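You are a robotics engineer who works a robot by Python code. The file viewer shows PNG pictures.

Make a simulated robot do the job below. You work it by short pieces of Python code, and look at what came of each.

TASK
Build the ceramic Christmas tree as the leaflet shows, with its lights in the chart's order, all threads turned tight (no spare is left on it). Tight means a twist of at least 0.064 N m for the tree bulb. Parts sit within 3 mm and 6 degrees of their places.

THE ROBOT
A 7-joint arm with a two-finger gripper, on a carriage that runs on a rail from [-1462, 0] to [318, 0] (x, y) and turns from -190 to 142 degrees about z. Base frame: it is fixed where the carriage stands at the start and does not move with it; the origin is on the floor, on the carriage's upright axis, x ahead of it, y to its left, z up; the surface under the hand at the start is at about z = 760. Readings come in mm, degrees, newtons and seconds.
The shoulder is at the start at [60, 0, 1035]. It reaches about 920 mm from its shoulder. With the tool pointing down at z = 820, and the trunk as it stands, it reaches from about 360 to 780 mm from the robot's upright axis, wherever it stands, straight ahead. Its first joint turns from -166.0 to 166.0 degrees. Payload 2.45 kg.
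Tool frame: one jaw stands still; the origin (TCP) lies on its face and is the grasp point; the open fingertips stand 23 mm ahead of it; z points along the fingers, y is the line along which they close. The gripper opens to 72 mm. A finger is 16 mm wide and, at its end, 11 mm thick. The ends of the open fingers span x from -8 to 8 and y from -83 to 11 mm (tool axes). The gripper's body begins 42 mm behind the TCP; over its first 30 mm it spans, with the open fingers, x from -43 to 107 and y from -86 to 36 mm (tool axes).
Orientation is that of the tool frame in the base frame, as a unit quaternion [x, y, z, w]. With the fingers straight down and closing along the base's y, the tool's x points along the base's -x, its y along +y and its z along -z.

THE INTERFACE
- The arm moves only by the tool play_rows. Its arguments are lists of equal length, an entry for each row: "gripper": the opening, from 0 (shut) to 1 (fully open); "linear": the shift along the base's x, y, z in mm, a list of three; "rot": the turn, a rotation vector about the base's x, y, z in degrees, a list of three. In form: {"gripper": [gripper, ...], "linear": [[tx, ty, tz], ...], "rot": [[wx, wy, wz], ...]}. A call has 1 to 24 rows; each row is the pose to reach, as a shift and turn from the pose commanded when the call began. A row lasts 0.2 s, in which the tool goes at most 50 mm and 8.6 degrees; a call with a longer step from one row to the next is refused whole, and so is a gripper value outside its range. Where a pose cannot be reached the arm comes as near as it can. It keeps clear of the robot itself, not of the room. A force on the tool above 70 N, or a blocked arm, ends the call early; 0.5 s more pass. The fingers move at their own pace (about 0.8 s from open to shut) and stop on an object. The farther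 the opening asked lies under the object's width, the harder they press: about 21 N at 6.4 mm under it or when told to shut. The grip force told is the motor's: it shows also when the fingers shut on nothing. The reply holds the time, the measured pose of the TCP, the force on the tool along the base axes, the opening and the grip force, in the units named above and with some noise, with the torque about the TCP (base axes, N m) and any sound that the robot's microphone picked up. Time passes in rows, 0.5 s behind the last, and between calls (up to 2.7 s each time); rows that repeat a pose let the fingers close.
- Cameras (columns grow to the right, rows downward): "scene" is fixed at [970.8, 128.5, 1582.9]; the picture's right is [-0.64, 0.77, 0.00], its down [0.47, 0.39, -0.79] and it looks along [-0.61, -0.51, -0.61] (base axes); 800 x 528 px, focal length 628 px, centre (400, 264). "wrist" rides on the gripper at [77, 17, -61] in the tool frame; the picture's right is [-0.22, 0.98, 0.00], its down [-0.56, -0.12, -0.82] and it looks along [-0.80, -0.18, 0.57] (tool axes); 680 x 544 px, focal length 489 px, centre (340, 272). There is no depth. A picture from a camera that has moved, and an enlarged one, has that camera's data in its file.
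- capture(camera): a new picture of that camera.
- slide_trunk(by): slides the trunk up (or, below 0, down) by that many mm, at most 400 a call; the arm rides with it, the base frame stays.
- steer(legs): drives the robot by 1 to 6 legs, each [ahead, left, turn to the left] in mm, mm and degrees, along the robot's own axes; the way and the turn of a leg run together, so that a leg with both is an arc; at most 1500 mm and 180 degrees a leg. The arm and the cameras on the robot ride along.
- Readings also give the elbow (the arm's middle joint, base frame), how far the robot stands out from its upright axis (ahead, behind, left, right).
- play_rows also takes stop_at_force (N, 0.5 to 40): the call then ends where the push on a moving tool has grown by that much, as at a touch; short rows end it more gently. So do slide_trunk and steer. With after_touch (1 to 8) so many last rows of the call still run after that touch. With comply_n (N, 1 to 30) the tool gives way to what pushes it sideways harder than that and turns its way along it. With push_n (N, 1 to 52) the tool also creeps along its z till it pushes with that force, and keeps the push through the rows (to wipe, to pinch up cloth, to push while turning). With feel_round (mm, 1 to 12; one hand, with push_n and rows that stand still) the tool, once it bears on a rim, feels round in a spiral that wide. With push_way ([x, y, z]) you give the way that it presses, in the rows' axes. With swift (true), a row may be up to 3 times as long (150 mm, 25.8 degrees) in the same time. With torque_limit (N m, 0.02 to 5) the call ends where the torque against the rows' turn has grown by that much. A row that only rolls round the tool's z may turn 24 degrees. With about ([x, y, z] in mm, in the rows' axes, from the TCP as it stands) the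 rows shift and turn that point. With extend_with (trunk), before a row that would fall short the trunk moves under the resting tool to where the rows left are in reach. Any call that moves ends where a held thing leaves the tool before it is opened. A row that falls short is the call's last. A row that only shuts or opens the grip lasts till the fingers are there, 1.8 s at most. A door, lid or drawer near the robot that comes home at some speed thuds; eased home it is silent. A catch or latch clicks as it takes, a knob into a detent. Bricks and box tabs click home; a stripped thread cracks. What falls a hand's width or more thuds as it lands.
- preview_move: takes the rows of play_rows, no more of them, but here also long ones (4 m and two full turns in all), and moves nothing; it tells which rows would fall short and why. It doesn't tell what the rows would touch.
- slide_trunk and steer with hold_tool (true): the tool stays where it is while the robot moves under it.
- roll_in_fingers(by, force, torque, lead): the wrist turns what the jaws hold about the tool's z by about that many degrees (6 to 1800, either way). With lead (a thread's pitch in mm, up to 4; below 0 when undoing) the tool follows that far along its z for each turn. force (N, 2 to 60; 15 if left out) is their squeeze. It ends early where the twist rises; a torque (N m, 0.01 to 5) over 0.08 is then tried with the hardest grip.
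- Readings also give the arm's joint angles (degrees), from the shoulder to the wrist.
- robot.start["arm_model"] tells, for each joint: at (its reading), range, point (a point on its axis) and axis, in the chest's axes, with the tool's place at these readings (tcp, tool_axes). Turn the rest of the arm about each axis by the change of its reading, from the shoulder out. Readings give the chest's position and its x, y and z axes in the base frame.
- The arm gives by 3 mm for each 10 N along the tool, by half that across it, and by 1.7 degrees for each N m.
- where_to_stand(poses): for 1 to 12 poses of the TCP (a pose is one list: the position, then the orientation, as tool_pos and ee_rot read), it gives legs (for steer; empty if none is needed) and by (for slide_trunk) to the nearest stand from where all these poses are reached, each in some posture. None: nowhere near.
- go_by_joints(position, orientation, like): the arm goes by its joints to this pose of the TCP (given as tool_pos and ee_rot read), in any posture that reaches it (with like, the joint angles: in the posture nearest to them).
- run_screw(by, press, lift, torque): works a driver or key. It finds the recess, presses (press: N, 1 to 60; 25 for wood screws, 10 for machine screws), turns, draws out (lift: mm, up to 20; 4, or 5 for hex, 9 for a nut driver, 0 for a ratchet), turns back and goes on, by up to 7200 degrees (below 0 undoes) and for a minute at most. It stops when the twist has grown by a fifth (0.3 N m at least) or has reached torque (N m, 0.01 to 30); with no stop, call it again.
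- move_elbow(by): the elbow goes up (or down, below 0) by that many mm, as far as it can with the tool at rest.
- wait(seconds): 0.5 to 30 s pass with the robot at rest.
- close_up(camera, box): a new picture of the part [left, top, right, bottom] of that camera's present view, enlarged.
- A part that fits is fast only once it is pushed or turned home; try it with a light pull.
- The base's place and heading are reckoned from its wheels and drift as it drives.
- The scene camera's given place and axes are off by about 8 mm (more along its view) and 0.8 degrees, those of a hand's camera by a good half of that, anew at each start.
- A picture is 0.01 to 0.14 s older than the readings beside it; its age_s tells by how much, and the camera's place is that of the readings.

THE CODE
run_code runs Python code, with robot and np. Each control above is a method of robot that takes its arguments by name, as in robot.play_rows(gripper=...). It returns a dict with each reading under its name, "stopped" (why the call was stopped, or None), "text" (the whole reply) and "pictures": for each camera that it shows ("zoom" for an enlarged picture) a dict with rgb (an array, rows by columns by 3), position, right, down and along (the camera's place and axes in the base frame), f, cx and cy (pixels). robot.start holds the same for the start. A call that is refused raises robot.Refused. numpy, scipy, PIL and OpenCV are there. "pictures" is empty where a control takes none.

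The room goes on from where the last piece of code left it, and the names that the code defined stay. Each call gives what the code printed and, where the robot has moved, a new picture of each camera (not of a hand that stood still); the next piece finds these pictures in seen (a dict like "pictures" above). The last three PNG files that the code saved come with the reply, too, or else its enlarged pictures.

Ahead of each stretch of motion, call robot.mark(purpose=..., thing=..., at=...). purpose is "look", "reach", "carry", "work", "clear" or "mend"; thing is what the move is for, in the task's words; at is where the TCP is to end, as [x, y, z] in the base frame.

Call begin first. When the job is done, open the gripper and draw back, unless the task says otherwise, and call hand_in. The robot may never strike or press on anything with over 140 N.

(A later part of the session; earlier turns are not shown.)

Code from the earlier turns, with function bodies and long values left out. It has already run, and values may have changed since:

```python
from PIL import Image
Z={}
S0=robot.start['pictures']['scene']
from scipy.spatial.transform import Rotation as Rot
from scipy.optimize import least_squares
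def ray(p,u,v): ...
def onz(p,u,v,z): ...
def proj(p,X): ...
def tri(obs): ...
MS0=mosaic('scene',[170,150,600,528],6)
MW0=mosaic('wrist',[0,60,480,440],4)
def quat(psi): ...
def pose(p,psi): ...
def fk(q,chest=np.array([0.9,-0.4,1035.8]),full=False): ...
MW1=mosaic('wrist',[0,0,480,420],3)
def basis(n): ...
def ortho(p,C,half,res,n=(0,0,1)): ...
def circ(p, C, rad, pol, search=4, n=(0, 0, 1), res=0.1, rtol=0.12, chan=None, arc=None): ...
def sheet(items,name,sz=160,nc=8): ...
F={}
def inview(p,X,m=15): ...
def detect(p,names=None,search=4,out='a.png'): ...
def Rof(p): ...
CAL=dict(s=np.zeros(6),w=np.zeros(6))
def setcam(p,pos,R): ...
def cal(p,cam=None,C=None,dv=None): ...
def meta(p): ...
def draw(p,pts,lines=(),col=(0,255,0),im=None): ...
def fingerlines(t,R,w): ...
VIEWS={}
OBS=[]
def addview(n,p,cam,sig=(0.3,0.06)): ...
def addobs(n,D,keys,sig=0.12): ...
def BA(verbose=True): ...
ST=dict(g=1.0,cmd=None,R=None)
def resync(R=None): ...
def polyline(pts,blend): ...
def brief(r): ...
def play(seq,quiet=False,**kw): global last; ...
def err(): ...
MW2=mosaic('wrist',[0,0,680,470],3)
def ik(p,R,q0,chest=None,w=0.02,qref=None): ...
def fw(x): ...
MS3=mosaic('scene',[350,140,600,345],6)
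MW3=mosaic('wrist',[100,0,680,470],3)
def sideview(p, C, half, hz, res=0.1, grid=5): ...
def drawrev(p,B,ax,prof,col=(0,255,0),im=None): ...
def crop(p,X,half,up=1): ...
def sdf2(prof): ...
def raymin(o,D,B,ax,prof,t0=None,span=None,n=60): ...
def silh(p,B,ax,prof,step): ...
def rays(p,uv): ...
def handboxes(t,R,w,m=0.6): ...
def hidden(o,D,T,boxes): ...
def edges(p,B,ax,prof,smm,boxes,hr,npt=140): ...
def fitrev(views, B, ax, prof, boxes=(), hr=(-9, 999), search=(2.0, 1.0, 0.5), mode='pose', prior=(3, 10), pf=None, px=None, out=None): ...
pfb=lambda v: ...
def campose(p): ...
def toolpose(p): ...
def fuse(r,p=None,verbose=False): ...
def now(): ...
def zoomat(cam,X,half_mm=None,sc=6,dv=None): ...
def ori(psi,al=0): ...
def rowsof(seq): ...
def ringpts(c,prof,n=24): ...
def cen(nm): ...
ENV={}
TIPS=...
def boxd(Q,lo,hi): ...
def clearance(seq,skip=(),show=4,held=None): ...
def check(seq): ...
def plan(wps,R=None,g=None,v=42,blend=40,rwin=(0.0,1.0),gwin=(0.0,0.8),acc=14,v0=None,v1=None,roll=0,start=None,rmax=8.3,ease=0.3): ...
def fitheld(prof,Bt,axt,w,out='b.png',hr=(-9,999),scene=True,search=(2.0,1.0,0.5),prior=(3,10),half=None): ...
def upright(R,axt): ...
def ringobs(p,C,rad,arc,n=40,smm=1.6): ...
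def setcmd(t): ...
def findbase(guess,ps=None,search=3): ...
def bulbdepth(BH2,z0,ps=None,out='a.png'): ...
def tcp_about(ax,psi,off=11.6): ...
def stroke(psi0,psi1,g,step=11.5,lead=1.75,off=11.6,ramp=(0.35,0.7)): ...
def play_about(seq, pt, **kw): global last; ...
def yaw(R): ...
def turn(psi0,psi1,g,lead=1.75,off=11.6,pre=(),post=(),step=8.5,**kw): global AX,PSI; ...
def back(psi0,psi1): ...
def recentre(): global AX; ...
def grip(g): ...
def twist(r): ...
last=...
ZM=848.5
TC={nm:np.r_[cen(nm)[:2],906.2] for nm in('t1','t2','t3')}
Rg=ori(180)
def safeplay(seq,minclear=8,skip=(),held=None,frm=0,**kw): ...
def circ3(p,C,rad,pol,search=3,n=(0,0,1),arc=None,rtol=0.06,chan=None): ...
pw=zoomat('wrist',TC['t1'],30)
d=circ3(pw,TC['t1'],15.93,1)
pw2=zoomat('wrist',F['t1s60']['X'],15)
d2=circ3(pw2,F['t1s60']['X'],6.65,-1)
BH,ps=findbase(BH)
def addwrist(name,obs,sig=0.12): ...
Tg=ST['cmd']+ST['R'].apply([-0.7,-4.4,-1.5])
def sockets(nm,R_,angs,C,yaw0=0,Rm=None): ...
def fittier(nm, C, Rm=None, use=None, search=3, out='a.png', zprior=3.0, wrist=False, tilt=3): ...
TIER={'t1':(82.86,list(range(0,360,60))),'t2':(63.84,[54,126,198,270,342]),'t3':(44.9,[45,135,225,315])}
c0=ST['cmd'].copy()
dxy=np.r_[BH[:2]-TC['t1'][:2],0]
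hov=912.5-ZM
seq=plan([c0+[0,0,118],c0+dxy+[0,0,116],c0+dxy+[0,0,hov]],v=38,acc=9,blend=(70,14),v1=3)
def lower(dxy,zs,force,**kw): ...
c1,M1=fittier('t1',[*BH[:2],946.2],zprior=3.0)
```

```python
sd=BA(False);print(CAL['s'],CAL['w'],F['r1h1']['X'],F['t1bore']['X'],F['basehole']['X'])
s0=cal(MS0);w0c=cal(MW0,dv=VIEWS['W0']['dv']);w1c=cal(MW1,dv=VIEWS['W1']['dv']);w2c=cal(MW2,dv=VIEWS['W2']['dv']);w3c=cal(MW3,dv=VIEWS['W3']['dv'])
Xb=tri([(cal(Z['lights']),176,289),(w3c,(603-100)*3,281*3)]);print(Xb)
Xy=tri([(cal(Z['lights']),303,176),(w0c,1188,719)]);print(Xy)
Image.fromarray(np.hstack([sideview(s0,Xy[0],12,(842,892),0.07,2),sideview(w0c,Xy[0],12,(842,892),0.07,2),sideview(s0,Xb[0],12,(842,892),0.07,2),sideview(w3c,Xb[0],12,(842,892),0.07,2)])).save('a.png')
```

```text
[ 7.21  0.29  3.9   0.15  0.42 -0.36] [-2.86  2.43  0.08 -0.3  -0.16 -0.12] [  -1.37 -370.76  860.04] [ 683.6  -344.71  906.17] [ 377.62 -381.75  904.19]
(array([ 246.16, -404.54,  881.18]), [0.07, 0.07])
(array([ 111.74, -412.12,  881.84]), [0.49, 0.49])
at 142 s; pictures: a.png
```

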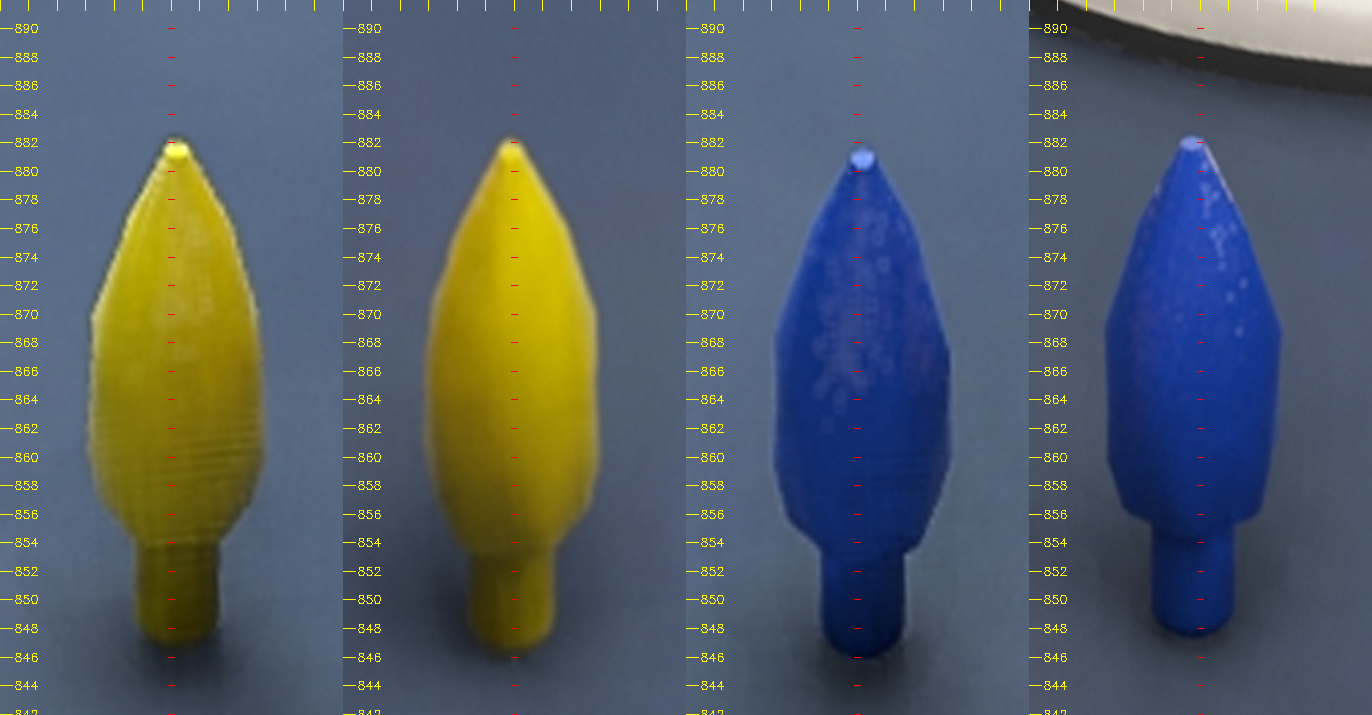

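```python
pfl=lambda v:[(0,2.3),(0.8,v[0]),(v[1],v[0]),(v[1],v[2]),(v[3],v[4]),(v[5],v[4]),(v[6],v[7]),(v[8],0.9)]
v0=np.array([2.95,9,5.0,12.5,6.1,19.5,26.5,3.9,33])
fs=[]
for X,vs in((Xy[0],[s0,w0c,w1c]),(Xb[0],[s0,w1c,w2c,w3c])):
    f=fitrev(vs,[X[0],X[1],848.5],[0,0,1],pfl(v0),mode='pos',pf=pfl,px=v0,search=(1.0,0.5),out='a.png' if not fs else 'b.png');fs.append(f);print(f['B'],f['x'][3:],f['med'])
LIGHT=[(float(a),float(b)) for a,b in pfl((fs[0]['x'][3:]+fs[1]['x'][3:])/2)];print(np.array(LIGHT))
```

```text
[ 111.59 -411.86  848.63] [ 2.91  9.07  5.14 11.65  5.82 20.11 26.64  4.04 32.87] 0.07291597974759051
[ 246.64 -403.75  848.43] [ 2.86  9.33  5.32 12.33  5.95 19.93 26.68  3.85 32.98] 0.04888277215380391
[[ 0.    2.3 ]
 [ 0.8   2.88]
 [ 9.2   2.88]
 [ 9.2   5.23]
 [11.99  5.89]
 [20.02  5.89]
 [26.66  3.95]
 [32.92  0.9 ]]
at 142 s; pictures: a.png, b.png
```

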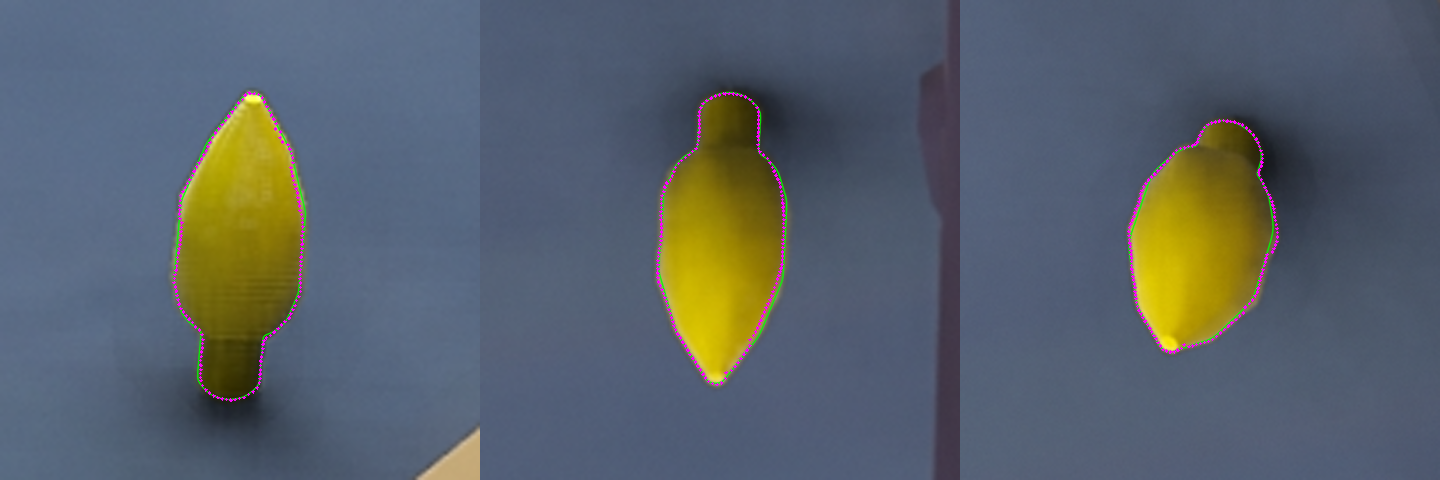

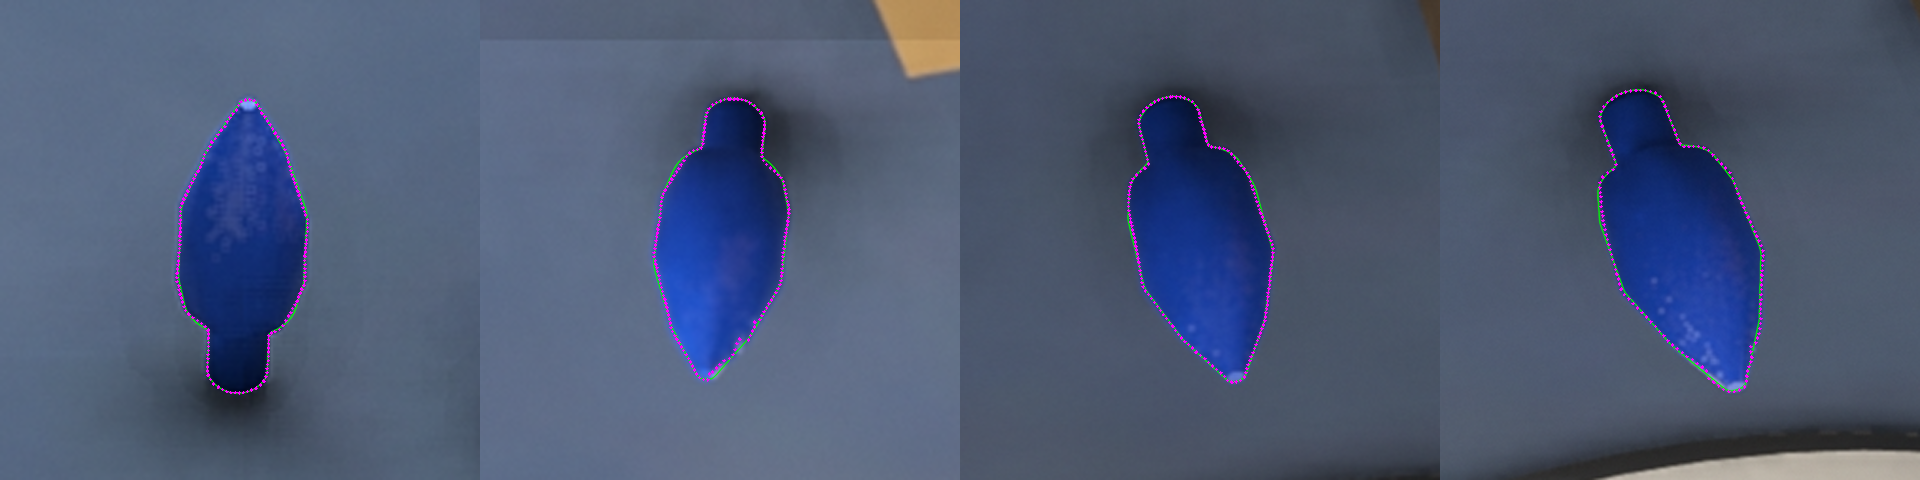

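```python
ZM=848.5;L=cal(Z['lights']);LB={};ims=[]
for k,uv in TIPS.items():
    zb=ZM if 'M' in k else 850.85
    if k=='redM1':zb=845.5
    X=onz(L,*uv,zb+33.3)
    if k=='redM1': f=fitrev([s0,w0c],[X[0],X[1],zb],[0,0,1],LIGHT,mode='pos',search=(1.5,0.6),out='t.png')
    else: f=fitrev([s0],[X[0],X[1],zb],[0,0,1],LIGHT,mode='xy',hr=(-1 if k in('blueM','yelM1','orM1','yelM2') else 9.5,99),search=(1.5,0.6),out='t.png')
    LB[k]=f['B'];print(k,f['B'],round(f['med'],2));ims.append((k,np.array(Image.open('t.png'))[:,:480]))
    ENV[k]=ringpts(f['B'],[(33,1),(26.6,4),(20,6),(12,6)],12)
sheet(ims,'a.png',170)
s3=cal(MS3)
tipb=onz(s3,1024,642,866);endb=onz(w0c,1597,443,851.5);print(tipb,endb,np.linalg.norm(tipb-endb))
axb=(tipb-endb)/np.linalg.norm(tipb-endb)
fl=fitrev([s0],endb,axb,LIGHT,hr=(4,99),search=(1.5,0.8,0.5),out='b.png',prior=(1,15));print(fl['B'],fl['ax'],fl['med'])
Image.fromarray(drawrev(crop(w0c,endb,80,4),fl['B'],fl['ax'],LIGHT)).save('c.png')
```

```text
blueM [ 246.79 -403.66  848.5 ] 0.07
yelM1 [ 111.45 -411.87  848.5 ] 0.07
yelM2 [ 162.73 -253.83  848.5 ] 0.1
orM1 [ 283.74 -262.88  848.5 ] 0.07
orM2 [ -20.78 -264.47  848.5 ] 0.05
redM1 [ -37.35 -400.72  844.91] 0.19
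redM2 [  56.32 -388.43  848.5 ] 0.06
blue15 [ 179.22 -370.38  850.85] 0.07
yel21 [  -0.31 -322.31  850.85] 0.09
blue22 [  44.12 -322.54  850.85] 0.06
pink23 [  88.4  -322.99  850.85] 0.08
red24 [ 133.41 -322.98  850.85] 0.08
pink25 [ 178.41 -323.    850.85] 0.06
blue26 [ 223.99 -322.53  850.85] 0.07
red33 [  88.49 -275.03  850.85] 0.06
red34 [ 133.89 -274.69  850.85] 0.07
[  61.19 -315.88  866.  ] [  60.68 -286.53  851.5 ] 32.73849255900832
[  64.25 -286.37  852.66] [-0.12 -0.91  0.4 ] 0.044401000073272155
at 142 s; pictures: a.png, b.png, c.png
```

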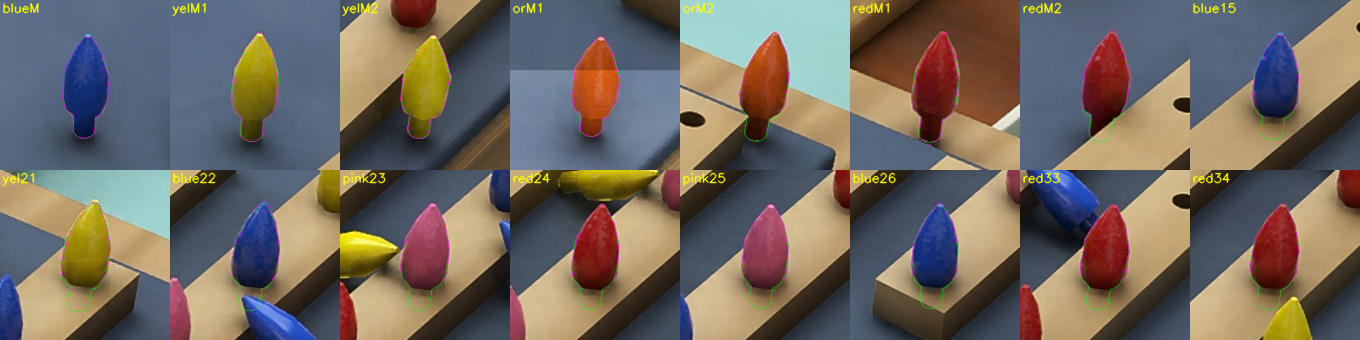

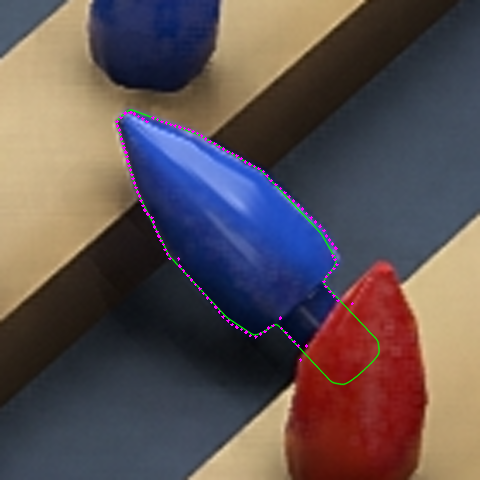

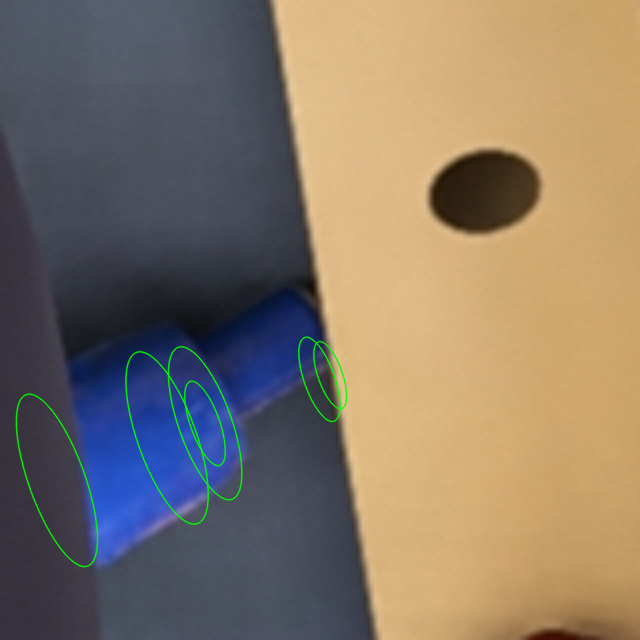

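```python
TPROF={'t1':[(57.7,20.9),(50,20.9),(41.7,26),(37,33),(33,40),(28,48),(23,56),(18,64),(13,72),(8,80),(5,91)],
       't2':[(57.7,20.9),(50,20.9),(41.7,26),(35,33),(27.5,40),(21,47),(14,54),(8,61),(5,72)],
       't3':[(57.7,20.9),(50,20.9),(41.7,27),(34,29),(26,31),(18,33.5),(9,36),(5,53)]}
def settier(nm,C):
    z0=C[2]-57.7;R_,angs=TIER[nm];ENV[nm]=np.vstack([ringpts([C[0],C[1],z0],[q],int(q[1]*1.4)) for q in TPROF[nm]]+[ringpts(X,[(0,6.65),(0,3)],10) for X in sockets(nm,R_,angs,C).values()])
for nm in('t2','t3'): TC[nm]=np.r_[cen(nm)[:2],906.2];settier(nm,TC[nm])
TC['t1']=c1+[0.4,0.2,0];settier('t1',TC['t1']);ENV.pop('bulb');ENV['base']=ringpts([*BH[:2],ZM],[(25,48),(8,65)])
ENV['racks']=np.array([(x,y+dy,860.05) for y in(-370.6,-322.8,-275) for dy in(-10,-5,0,5,10) for x in np.arange(-11.5,234,4)])
ENV['lean']=np.array([fl['B']+fl['ax']*h+[0,0,r_] for h,r_ in LIGHT]);ENV['leanY']=np.array([[110,-345,866],[100,-335,868],[120,-355,860]])
def setlight(k,B): ENV[k]=ringpts(B,[(33,1),(26.6,4),(20,6),(12,6)],12)
HB=lambda w:{'fixed':((-8,0,-42),(8,12,23)),'moving':((-8,-w-12,-42),(8,-w,23)),'body':((-43,-45,-72),(45,36,-42)),'rail':((-25,-88,-75),(25,-45,-42)),'cam':((45,-10,-100),(110,45,-42)),'wrist':((-50,-50,-240),(50,50,-72))}
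def dense(seq,start):
    out=[];pv=start
    for q in seq:
        n=int(np.linalg.norm(q[0]-pv[0])/10)+1;rv=(q[1]*pv[1].inv()).as_rotvec()
        for i in range(1,n+1):out.append((pv[0]+(q[0]-pv[0])*i/n,Rot.from_rotvec(rv*i/n)*pv[1],pv[2]+(q[2]-pv[2])*i/n))
        pv=q
    return out
def clearrows(seq,skip=(),held=None):
    names=[k for k in ENV if k not in skip];Pn=np.vstack([ENV[k] for k in names]);lab=np.concatenate([[i]*len(ENV[k]) for i,k in enumerate(names)]);out=[]
    for t,R,g in seq:
        near=np.flatnonzero(((Pn-t)**2).sum(1)<260**2);M=R.as_matrix();Q=(Pn[near]-t)@M;bx=HB(g*72);best=(99,'','')
        if held is not None:bx['held']=held
        for bn,(lo,hi) in bx.items():
            if len(Q):
                d=boxd(Q,lo,hi);i=d.argmin()
                if d[i]<best[0]:best=(round(float(d[i]),1),bn,names[lab[near[i]]])
            if bn!='held':
                m=min((t+M@np.array([x,y,z]))[2] for x in(lo[0],hi[0]) for y in(lo[1],hi[1]) for z in(lo[2],hi[2]))-ZM
                if m<best[0]:best=(round(float(m),1),bn,'mat')
        out.append(best)
    return out
def route(Pe,Re,ge,start=None,up0=30,up1=34,skip=(),held=None,want=11,roll=None,d0=(0,0,1),d1=(0,0,1),gwin=(0.3,0.7),v=44,acc=13,rwin=(0.15,0.8)):
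    start=start or (ST['cmd'],ST['R'],ST['g']);P0=start[0];best=None;cands=[]
    if roll is None:
        y0,y1=yaw(start[1]),yaw(Re);wr=lambda a:(a+85)%360-85;roll=wr(y0)-wr(y1)
    for a in range(0,200,12):
        for b in range(0,200,12):
            A=P0+np.array(d0)*up0+[0,0,a];B=Pe+np.array(d1)*up1+[0,0,b];cands.append((np.linalg.norm(A-P0)+np.linalg.norm(B-A)+np.linalg.norm(Pe-B)+0.3*abs(A[2]-B[2]),a,b,A,B))
    for _,a,b,A,B in sorted(cands,key=lambda c:c[0])[:120]:
        seq=plan([A,B,Pe],R=Re,g=ge,start=start,blend=(min(up0+a-14,60),min(up1+b-22,60)),roll=roll,rwin=rwin,gwin=gwin,v=v,acc=acc,v0=6,v1=3.5,ease=0.2)
        ds=dense(seq,start);cr=clearrows(ds,skip,held)
        need=[min(want,0.8+0.8*min(np.linalg.norm((q[0]-P0)[:2]),np.linalg.norm((q[0]-Pe)[:2]))) for q in ds]
        mg=min(c[0]-n for c,n in zip(cr,need))
        if best is None or mg>best[0]:best=(mg,seq,a,b,cr,int(np.argmin([c[0]-n for c,n in zip(cr,need)])))
        if mg>=0:break
    mg,seq,a,b,cr,i=best;print('route rows',len(seq),'extra',a,b,'margin',round(mg,1),cr[i],'end',cr[-1])
    if mg<0: raise RuntimeError('no route')
    return seq
def release(opening,shift=2.5):
    c0=ST['cmd'].copy();R0=ST['R'];yo=R0.apply([0,1,0]);g=opening/72
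    return [(c0+0.3*yo,R0,g),(c0+shift*yo,R0,g)]
def go(seq,**kw):
    if not check(seq): raise RuntimeError('out of reach')
    r=play(seq,**kw)
    if not r['stopped']:
        t,R,p=now();e=t-ST['cmd'];print('pos err',e,'rot err',np.degrees((R*ST['R'].inv()).as_rotvec()));ST['cmd']=ST['cmd']+0.35*e
    return r
def topick(k,psi=180,h=13,pre=(),gap=3.5,op=22):
    Rg=ori(psi);Tg=LB[k]-Rg.apply([0,-5.9-gap,23+h]);start=pre[-1] if pre else None
    seq=list(pre)+route(Tg,Rg,op/72,start=start,up0=26,up1=36)
    PK.update(k=k,h=h,psi=psi);return seq,Tg
PK={}
pre=release(50,3);seq,Tg=topick('blueM',pre=pre)
robot.mark(purpose='reach',thing='blue light',at=Tg.tolist());go(seq)
t,R,p=now();hl=fitheld(LIGHT,R.inv().apply(LB['blueM']-t),R.inv().apply([0,0,1]),22,prior=(1,1))
```

```text
route rows 9 extra 12 12 margin 1.0 (2.4, 'fixed', 't1') end (3.4, 'fixed', 'blueM')
preview 11 every row is in reach
time_s: 145.0 | tool_pos: [246.0, -392.6, 882.6] | wrist_force: [0.0, 0.1, -0.4] | moment: [0.01, -0.02, 0.0] | width: 22.6 | grasp_force: 0.0 | joint angles: [91.6, 24.3, -11.3, 124.9, -0.7, 36.7, -118.7] | joints allow a turn about the tool's z of: [360.0, -100.0]
pos err [-1.1   1.92 -2.34] rot err [0.08 0.03 0.08]
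held: B [ 246.72 -403.74  848.17] ax [0.006, 0.008, 1.0] | tool B [ -1.03 -11.44  33.97] ax [-0.006, 0.009, -1.0] med 0.109 [155, 114]
at 145 s; pictures: scene, wrist, b.png
```

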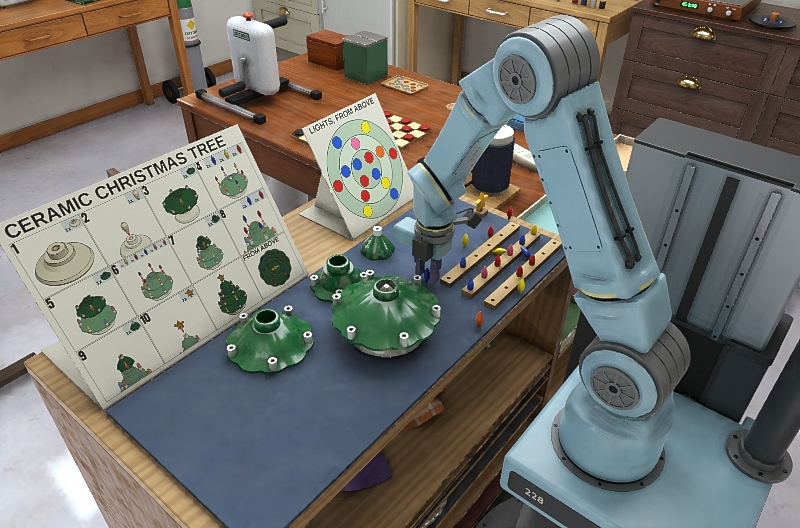

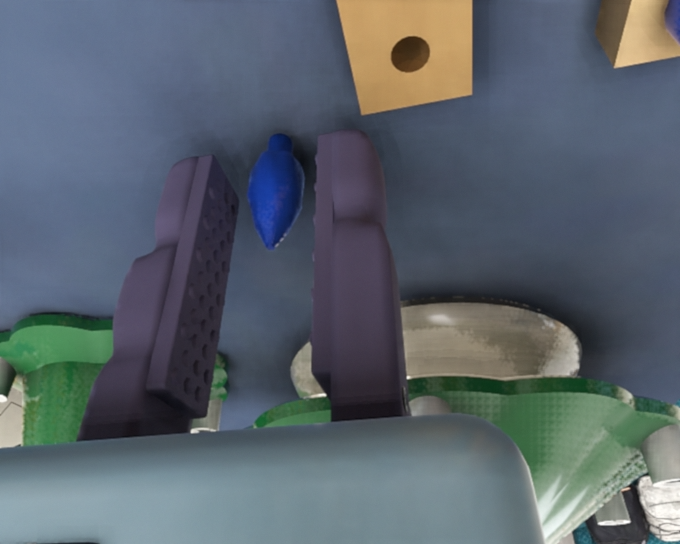

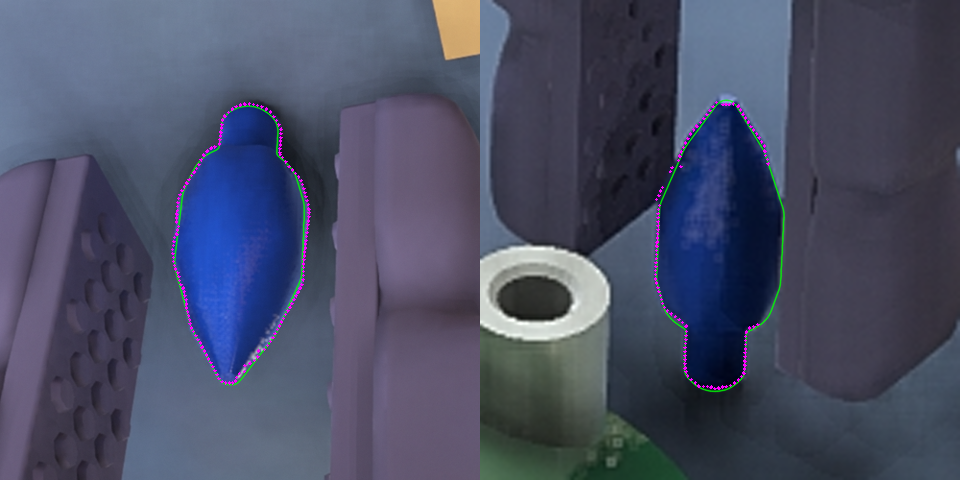

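```python
LIGHT=[(0,2.35),(0.8,2.97),(9.1,2.97),(9.1,5.3),(12.0,6.0),(20.0,6.0),(26.7,4.05),(33.05,0.95)]
def closeon(Bt,h,g=8.3,side=6.15):
    R0=ST['R'];c0=ST['cmd'].copy();d=R0.apply([Bt[0],Bt[1]+side,Bt[2]-(23+h)]);print('shift',d)
    return play([(c0+0.7*d,R0,19/72),(c0+d,R0,15.5/72),(c0+d,R0,g/72),(c0+d,R0,g/72)])
closeon(hl['Bt'],13)
hl=fitheld(LIGHT,np.array([0,-5.8,36.]),np.array([0,0,-1.]),12,prior=(1,5))
c1,M1=fittier('t1',TC['t1'],zprior=0.2,out=None)
```

```text
shift [ 1.03 -5.29  2.03]
time_s: 146.3 | tool_pos: [247.8, -398.3, 885.3] | wrist_force: [-0.6, 0.3, -0.5] | mean force: [-0.13, -0.28, 0.18] | moment: [-0.03, -0.02, 0.0] | width: 11.5 | grasp_force: 10.8 | joint angles: [91.1, 24.4, -11.4, 123.8, -1.1, 37.7, -118.4] | joints allow a turn about the tool's z of: [360.0, -100.0]
held: B [ 246.34 -403.8   848.2 ] ax [-0.01, -0.01, 1.0] | tool B [ 1.39 -5.64 36.75] ax [0.011, -0.01, -1.0] med 0.07 [98, 81]
t1 n 6 C [ 393.45 -377.08  946.57] rot [-0.03  0.03  0.02] sd [0.18 0.16 0.22 0.03 0.03 0.02] cost 2.4
at 146 s; pictures: scene, wrist, b.png
```

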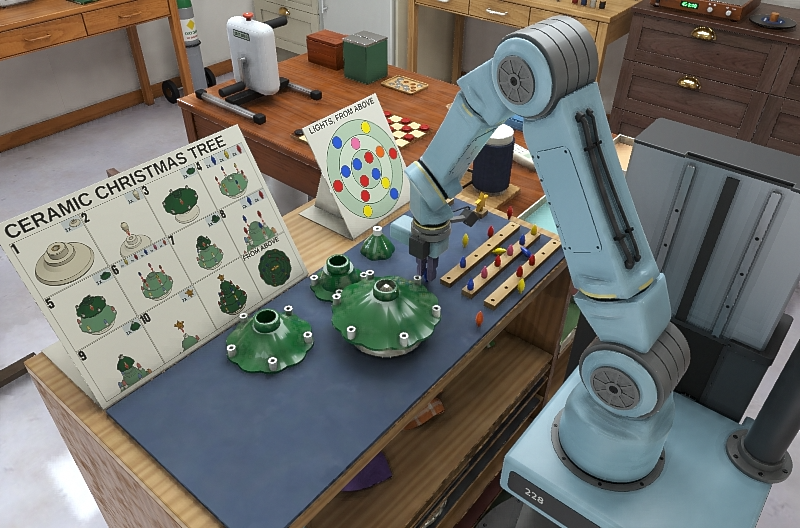

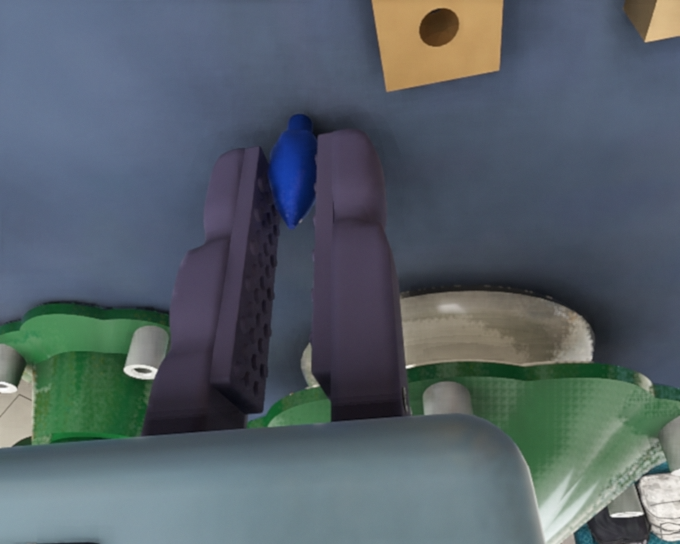

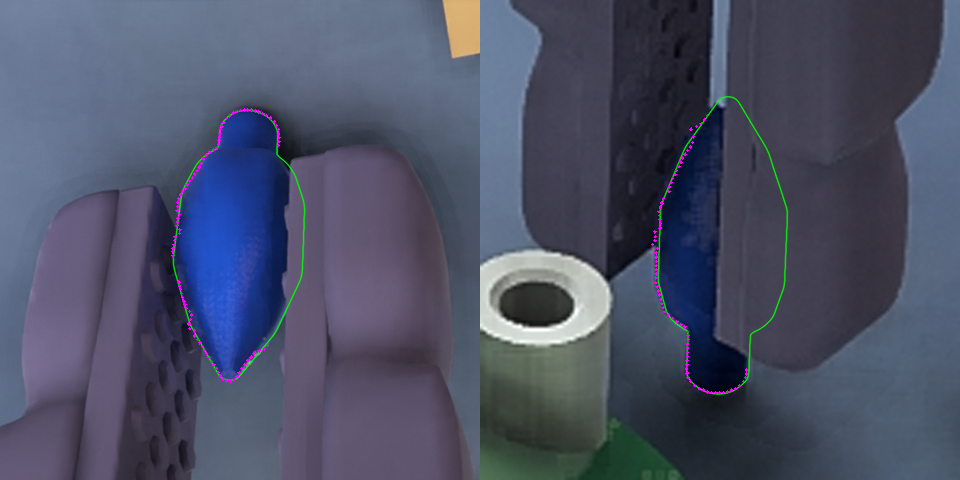

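```python
def onray(X,z):
    o=cal(S0)['position'];d=np.array(X)-o;return o+d*(z-o[2])/d[2]
TC['t1']=onray(c1,946.0);TM={'t1':M1};settier('t1',TC['t1']);print(TC['t1'])
def sockpos(nm,a): return sockets(nm,TIER[nm][0],[a],TC[nm],0,TM[nm])[a]
def heldbox(Bt,axt):
    P_=np.array([Bt,Bt+axt*33]);return (np.minimum(P_.min(0)-[3,3,0],[-6,-12,0]),np.maximum(P_.max(0)+[3,3,0],[6,0,0]))
def tohover(nm,a,psi,hl,hov=5.0,al=0,**kw):
    S=sockpos(nm,a);Rg=ori(psi,al)
    if al or np.degrees(np.arccos(-hl['axt'][2]))>1.8: Rg=upright(Rg,hl['axt'])
    Tg=S+[0,0,hov]-Rg.apply(hl['Bt']);ENV.pop(PK['k'],None);PK.update(nm=nm,a=a,S=S)
    Bt=hl['Bt'];held=(Bt+[-3,-3,-12],Bt+[3,3,0]) if not al else (Bt-3,Bt+3)
    seq=route(Tg,Rg,ST['g'],up0=32,up1=28,held=held,skip=kw.pop('skip',()),**kw);return seq,Tg
def relmeas(hl,S,out='a.png',scene=True):
    t,R,p=now();M=R.as_matrix();B=t+M@hl['Bt'];a=M@hl['axt'];bx=handboxes(t,M,last['width']+0.4)
    pw=zoomat('wrist',(B+a*14+S)/2+[0,0,4],24);ps=zoomat('scene',S+[0,0,15]);vis=[]
    # socket in the wrist view: use the arc on the camera's side, which the stem does not hide
    azw=np.degrees(np.arctan2(*(pw['position']-S)[1::-1]));azs=np.degrees(np.arctan2(*(ps['position']-S)[1::-1]))
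    dw=circ3(pw,S,6.65,-1,3.5,arc=(azw-135,azw+135),rtol=0.05);vis.append((f"w {dw['r']:.2f} {dw['rms']:.2f}",dw['vis']))
    ds=circ(ps,S,6.65,-1,1.5,arc=(azs-135,azs+135),rtol=0.04);vis.append((f"s {ds['r']:.2f} {ds['rms']:.2f}",ds['vis']))
    oks=scene and ds['rms']<0.1 and abs(ds['r']-6.66)<0.15
    Sw=ds['X'] if oks else S
    # shift the wrist camera (and hand) so that it sees the socket where it is
    u=dw['X']-pw['position'];u/=np.linalg.norm(u);e=Sw-dw['X3'];e=e-u*(e@u)*0.5
    pw['position']=pw['position']+e;t=t+e;B=B+e;bx=handboxes(t,M,last['width']+0.4)
    f=fitrev([pw,ps] if oks else [pw],B,a,LIGHT,boxes=bx,search=(1.6,0.8,0.45),prior=(1.0,4),out='t.png')
    im=np.array(Image.open('t.png'));vis+=[('',im[:,i*480:(i+1)*480]) for i in range(im.shape[1]//480)];sheet(vis,out,300)
    f['Bt']=M.T@(f['B']-t);f['axt']=M.T@f['ax'];f['S']=Sw;f['d']=Sw-f['B'];f['oks']=oks;f['okw']=dw['rms']<0.1
    print('socket',Sw,'(vs plan',Sw-S,') hand shift',e,'| light tool',f['Bt'],'tilt',np.degrees(f['ax'][:2]),'med',round(f['med'],3),f['n'],'=> d',f['d']);return f
seq,Tg=tohover('t1',300,220,hl)
robot.mark(purpose='carry',thing='blue light',at=(Tg-[0,0,14]).tolist());go(seq)
m=relmeas(hl,PK['S'])
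```

```text
[ 392.93 -377.52  946.  ]
route rows 10 extra 12 0 margin 1.5 (12.5, 'held', 't1') end (5.0, 'held', 't1')
preview 10 every row is in reach
time_s: 148.6 | tool_pos: [431.2, -444.4, 950.7] | wrist_force: [0.4, -0.1, -0.8] | moment: [-0.02, 0.01, 0.03] | width: 11.5 | grasp_force: 11.1 | joint angles: [75.9, 23.0, 0.1, 109.4, -15.1, 55.7, -130.5] | joints allow a turn about the tool's z of: [360.0, -80.0]
pos err [ 0.04  0.13 -1.48] rot err [0.07 0.21 0.22]
socket [ 434.44 -449.33  911.07] (vs plan [ 0.08 -0.04  0.  ] ) hand shift [0.39 0.16 0.99] | light tool [ 1.47 -5.73 36.74] tilt [ 0.32 -0.43] med 0.088 [91, 91] => d [-0.23 -0.26 -4.51]
at 149 s; pictures: scene, wrist, t.png, a.png
```

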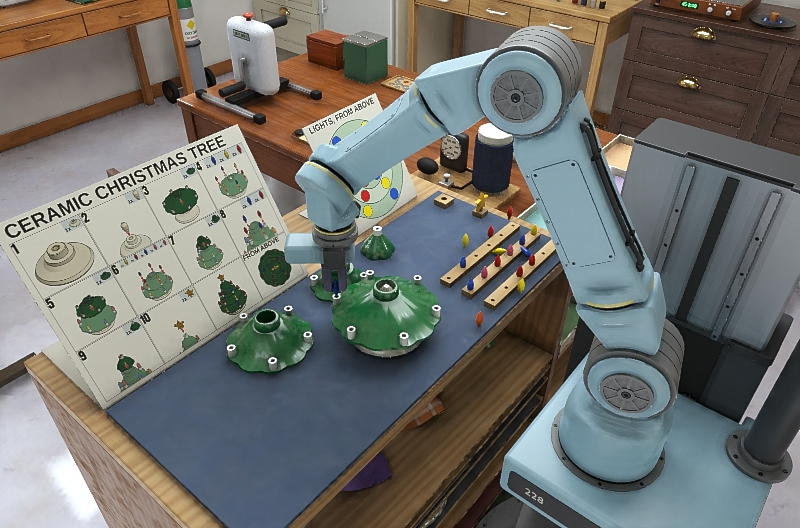

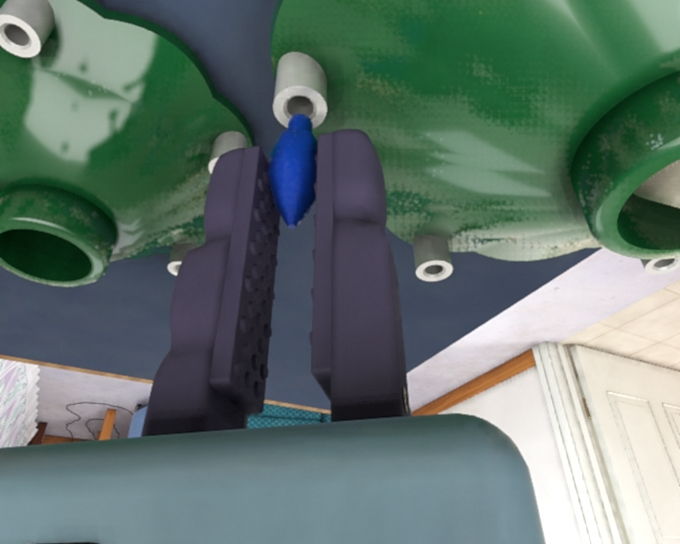

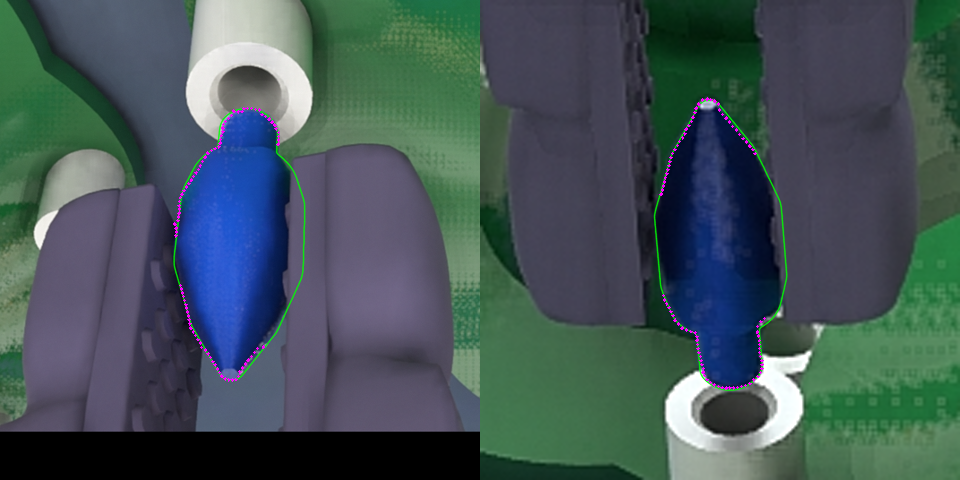

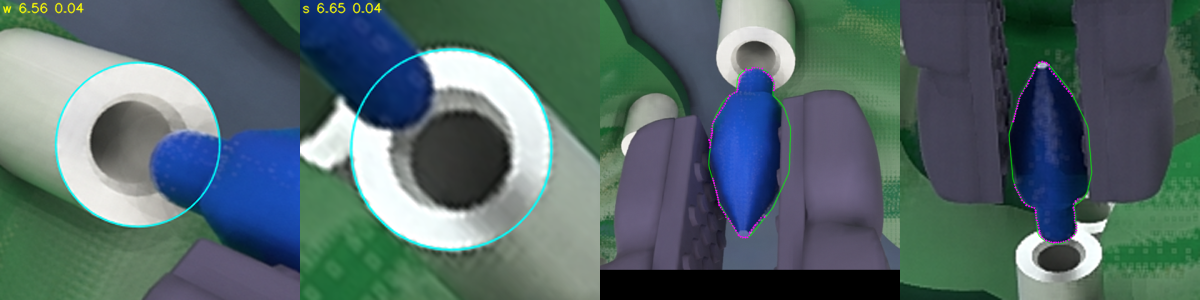

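```python
def insert(m,force=4,over=2.0,depth=9.1):
    h=-m['d'][2];zs=[h*0.3,h-1.0]+list(np.arange(h+0.5,h+depth-2,1.9));zs+=list(np.arange(zs[-1]+1.2,h+depth+over+0.6,1.0))
    return lower(m['d'][:2],zs,force)
def seated(m,out='a.png',scene=True):
    t,R,p=now();M=R.as_matrix();S=m['S'];bx=handboxes(t,M,last['width']+0.4)
    ps=zoomat('scene',S+[0,0,12]);pw=zoomat('wrist',S+[0,0,10],22)
    f=fitrev([ps,pw] if scene else [pw],S-[0,0,9.1],[0,0,1],LIGHT,boxes=bx,hr=(8.9,99),search=(1.6,0.8,0.45),prior=(1.0,4),out=out)
    print('light vs seat',f['B']-(S-[0,0,9.1]),'tilt',np.degrees(f['ax'][:2]),'tool',M.T@(f['B']-t));return f
robot.mark(purpose='work',thing='blue light',at=(ST['cmd']+[0,0,-13.6]).tolist())
r=insert(m);f=seated(m)
```

```text
time_s: 151.0 | tool_pos: [432.4, -444.5, 939.2] | wrist_force: [0.5, -0.6, 2.3] | moment: [-0.03, -0.03, -0.02] | width: 11.4 | grasp_force: 11.6 | joint angles: [75.9, 24.2, 0.1, 110.3, -14.4, 53.1, -129.7] | joints allow a turn about the tool's z of: [360.0, -80.0]
went down 15.9
light vs seat [ 1.22  0.89 -0.47] tilt [-1.69 -2.82] tool [ 0.1  -5.55 36.84]
at 151 s; pictures: scene, wrist, a.png
```

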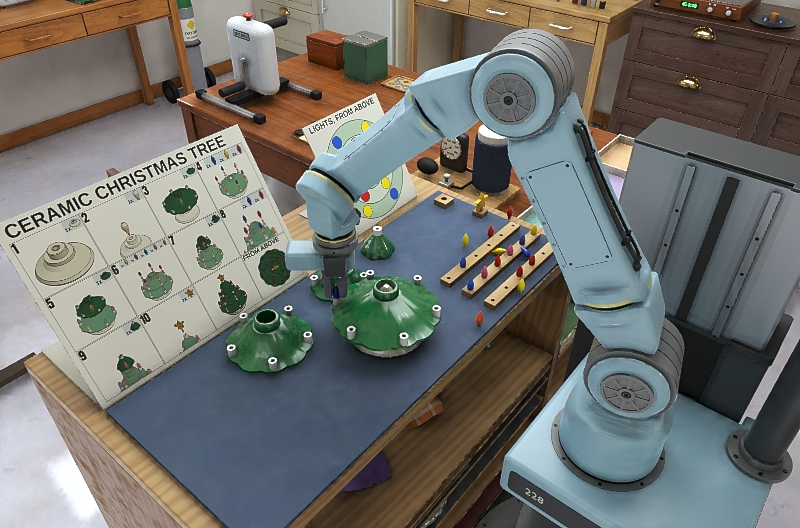

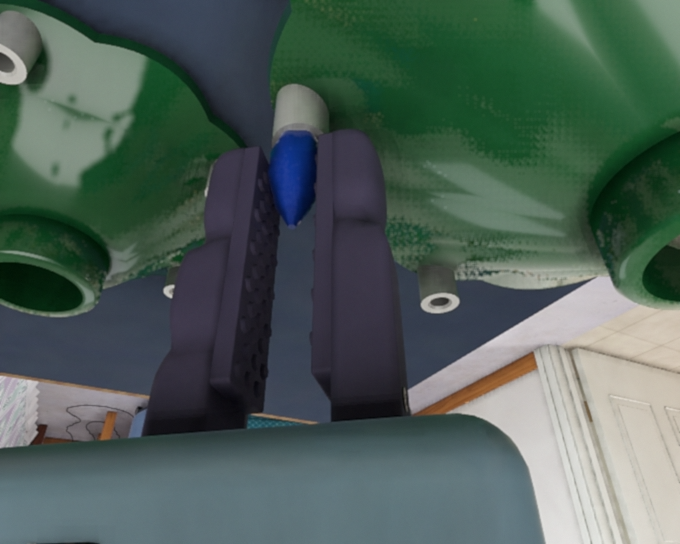

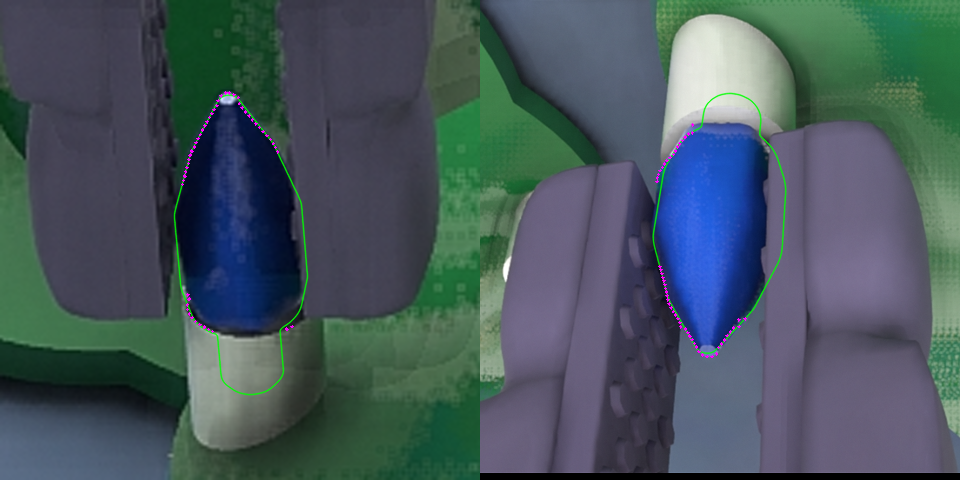

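```python
PLACED={}
def placed(name):
    S=sockpos(PK['nm'],PK['a']);setlight(f"{PK['nm']}_{PK['a']}",S-[0,0,9.1]);PLACED[(PK['nm'],PK['a'])]=name
def nextpick(k,thing,psi=180,h=13,op=22,gap=3.5,pre=None):
    pre=release(21,2.8) if pre is None else pre
    seq,Tg=topick(k,psi=psi,h=h,pre=pre,op=op,gap=gap)
    robot.mark(purpose='reach',thing=thing,at=Tg.tolist());go(seq);PK['thing']=thing
    return lookpick()
def lookpick():
    k=PK['k'];t,R,p=now();M=R.as_matrix();B=LB[k];pw=zoomat('wrist',B+[0,0,16],24)
    f=fitrev([pw],B,[0,0,1],LIGHT,boxes=handboxes(t,M,last['width']),hr=(-1 if 'M' in k else 8.9,99),mode='pos',search=(2.2,1.0,0.5),prior=(0.25,1),out='b.png')
    f['Bt']=M.T@(f['B']-t);print('seen vs map',f['B']-B,'tool',f['Bt'],'med',round(f['med'],3),f['n']);return f
placed('blue');lp=nextpick('blue26','blue light')
c1,M1=fittier('t1',TC['t1'],zprior=0.2,out=None,use=[0,60,120,180,240]);print(onray(c1,946))
```

```text
route rows 12 extra 36 12 margin 0.8 (11.8, 'fixed', 't1') end (3.4, 'fixed', 'blue26')
preview 14 every row is in reach
time_s: 154.4 | tool_pos: [224.2, -313.2, 889.1] | wrist_force: [0.4, 0.6, 0.2] | moment: [-0.02, 0.02, 0.0] | width: 21.7 | grasp_force: 0.2 | joint angles: [94.6, 16.8, -14.4, 137.4, 1.4, 30.9, -124.4] | joints allow a turn about the tool's z of: [360.0, -100.0]
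pos err [ 0.03 -0.19  1.84] rot err [ 0.09 -0.07  0.06]
seen vs map [ 0.57 -0.62 -1.46] tool [-0.48 -9.89 39.29] med 0.081 [126]
t1 n 5 C [ 393.39 -377.05  946.44] rot [-0.04  0.04 -0.1 ] sd [0.25 0.21 0.3  0.03 0.03 0.02] cost 2.2
[ 392.99 -377.4   946.  ]
at 154 s; pictures: scene, wrist, b.png
```

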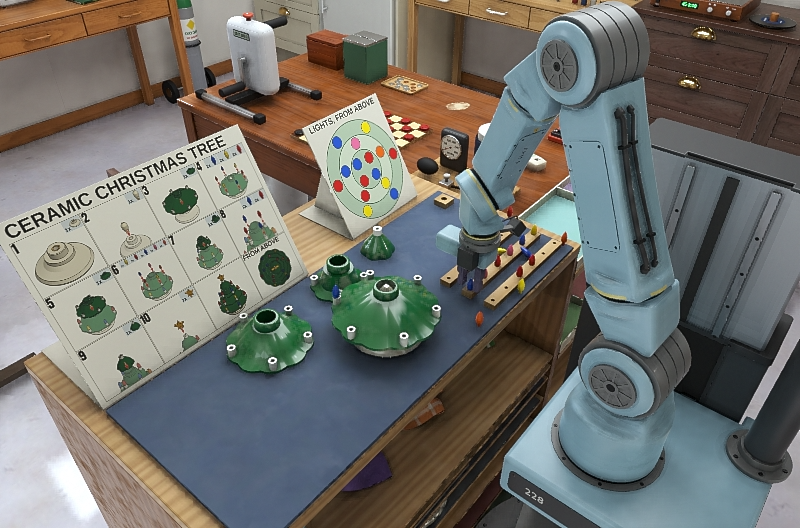

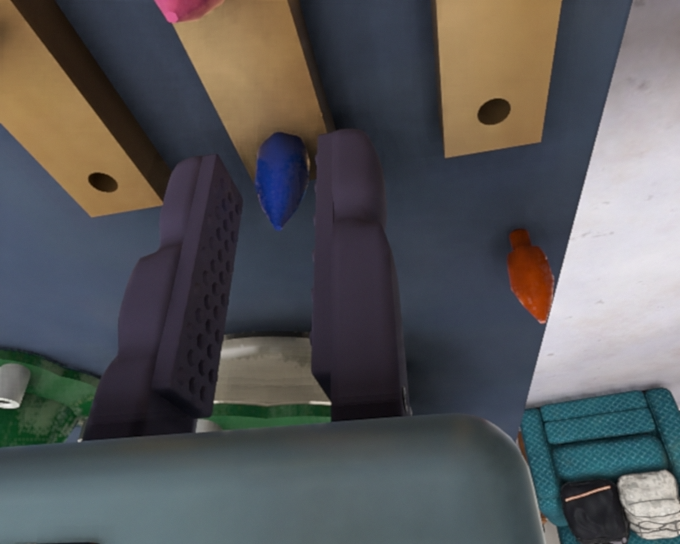

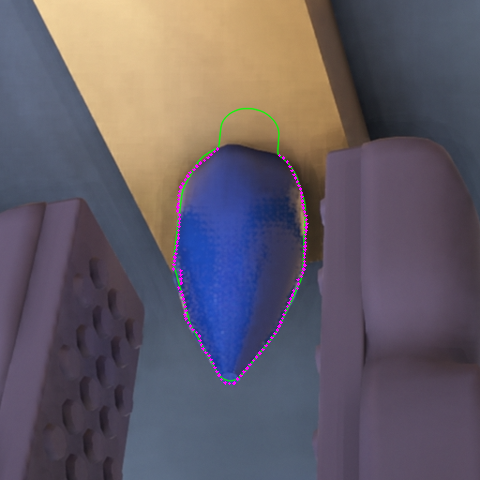

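```python
def slide(f,pw_pos,z,w=0.75):
    C=f['B']+f['ax']*18;u=C-pw_pos;return f['B']+u*((z-f['B'][2])/u[2])*w
def lookpick():
    k=PK['k'];t,R,p=now();M=R.as_matrix();B=LB[k];pw=zoomat('wrist',B+[0,0,16],24)
    f=fitrev([pw],B,[0,0,1],LIGHT,boxes=handboxes(t,M,last['width']),hr=(-1 if 'M' in k else 8.9,99),mode='pos',search=(2.2,1.0,0.5),prior=(0.25,1),out='b.png')
    f['B']=slide(f,pw['position'],B[2]);f['Bt']=M.T@(f['B']-t);print('seen vs map',f['B']-B,'tool',f['Bt'],'med',round(f['med'],3),f['n']);return f
def griplight(lp):
    assert abs(lp['Bt'][0])<4 and -14<lp['Bt'][1]<-6.3 and lp['med']<0.16
    r=closeon(lp['Bt'],PK['h']);assert 10.2<r['width']<13 and r['grasp_force']>6
    t,R,p=now();M=R.as_matrix();B=t+M@np.array([0,-5.75,23+PK['h']]);pw=zoomat('wrist',B+[0,0,16],24);k=PK['k']
    f=fitrev([pw],B,-M[:,2],LIGHT,boxes=handboxes(t,M,12),hr=(-1 if 'M' in k else 8.9,99),mode='pos',search=(2.0,1.0,0.5),prior=(0.25,1),out='c.png')
    f['B']=slide(f,pw['position'],LB[k][2]);f['Bt']=M.T@(f['B']-t);f['axt']=M.T@f['ax'];print('in hand',f['Bt'],round(f['med'],3));return f
def carrylight(hl,nm,a,psi,scene=True,**kw):
    seq,Tg=tohover(nm,a,psi,hl,**kw)
    robot.mark(purpose='carry',thing=PK['thing'],at=(Tg-[0,0,14]).tolist());go(seq)
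    return relmeas(hl,PK['S'],scene=scene)
lp=lookpick();hl=griplight(lp);m=carrylight(hl,'t1',120,220)
```

```text
seen vs map [-0.42 -0.23 -0.37] tool [ 0.51 -9.5  38.2 ] med 0.081 [126]
shift [-0.51 -3.35 -2.2 ]
time_s: 155.8 | tool_pos: [224.1, -317.6, 885.6] | wrist_force: [-0.4, 0.7, 0.0] | mean force: [0.08, 0.08, 0.24] | moment: [0.0, 0.03, 0.01] | width: 11.4 | grasp_force: 11.0 | joint angles: [94.8, 17.7, -14.1, 136.9, 1.9, 30.5, -124.6] | joints allow a turn about the tool's z of: [360.0, -100.0]
in hand [-0.38 -5.93 34.54] 0.085
code64:9: RuntimeWarning: invalid value encountered in arccos
  if al or np.degrees(np.arccos(-hl['axt'][2]))>1.8: Rg=upright(Rg,hl['axt'])
route rows 9 extra 0 0 margin -3.2 (-2.4, 'held', 'racks') end (5.0, 'held', 't1')
Traceback (most recent call last):
  File "code67", line 17, in <module>
    lp=lookpick();hl=griplight(lp);m=carrylight(hl,'t1',120,220)
                                     ~~~~~~~~~~^^^^^^^^^^^^^^^^^
  File "code67", line 14, in carrylight
    seq,Tg=tohover(nm,a,psi,hl,**kw)
           ~~~~~~~^^^^^^^^^^^^^^^^^^
  File "code64", line 12, in tohover
    seq=route(Tg,Rg,ST['g'],up0=32,up1=28,held=held,skip=kw.pop('skip',()),**kw);return seq,Tg
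  File "code62", line 48, in route
    if mg<0: raise RuntimeError('no route')
             ^^^^^^^^^^^^^^^^^^^^^^^^^^^^^^
RuntimeError: no route
at 156 s; pictures: scene, wrist, b.png, c.png
```

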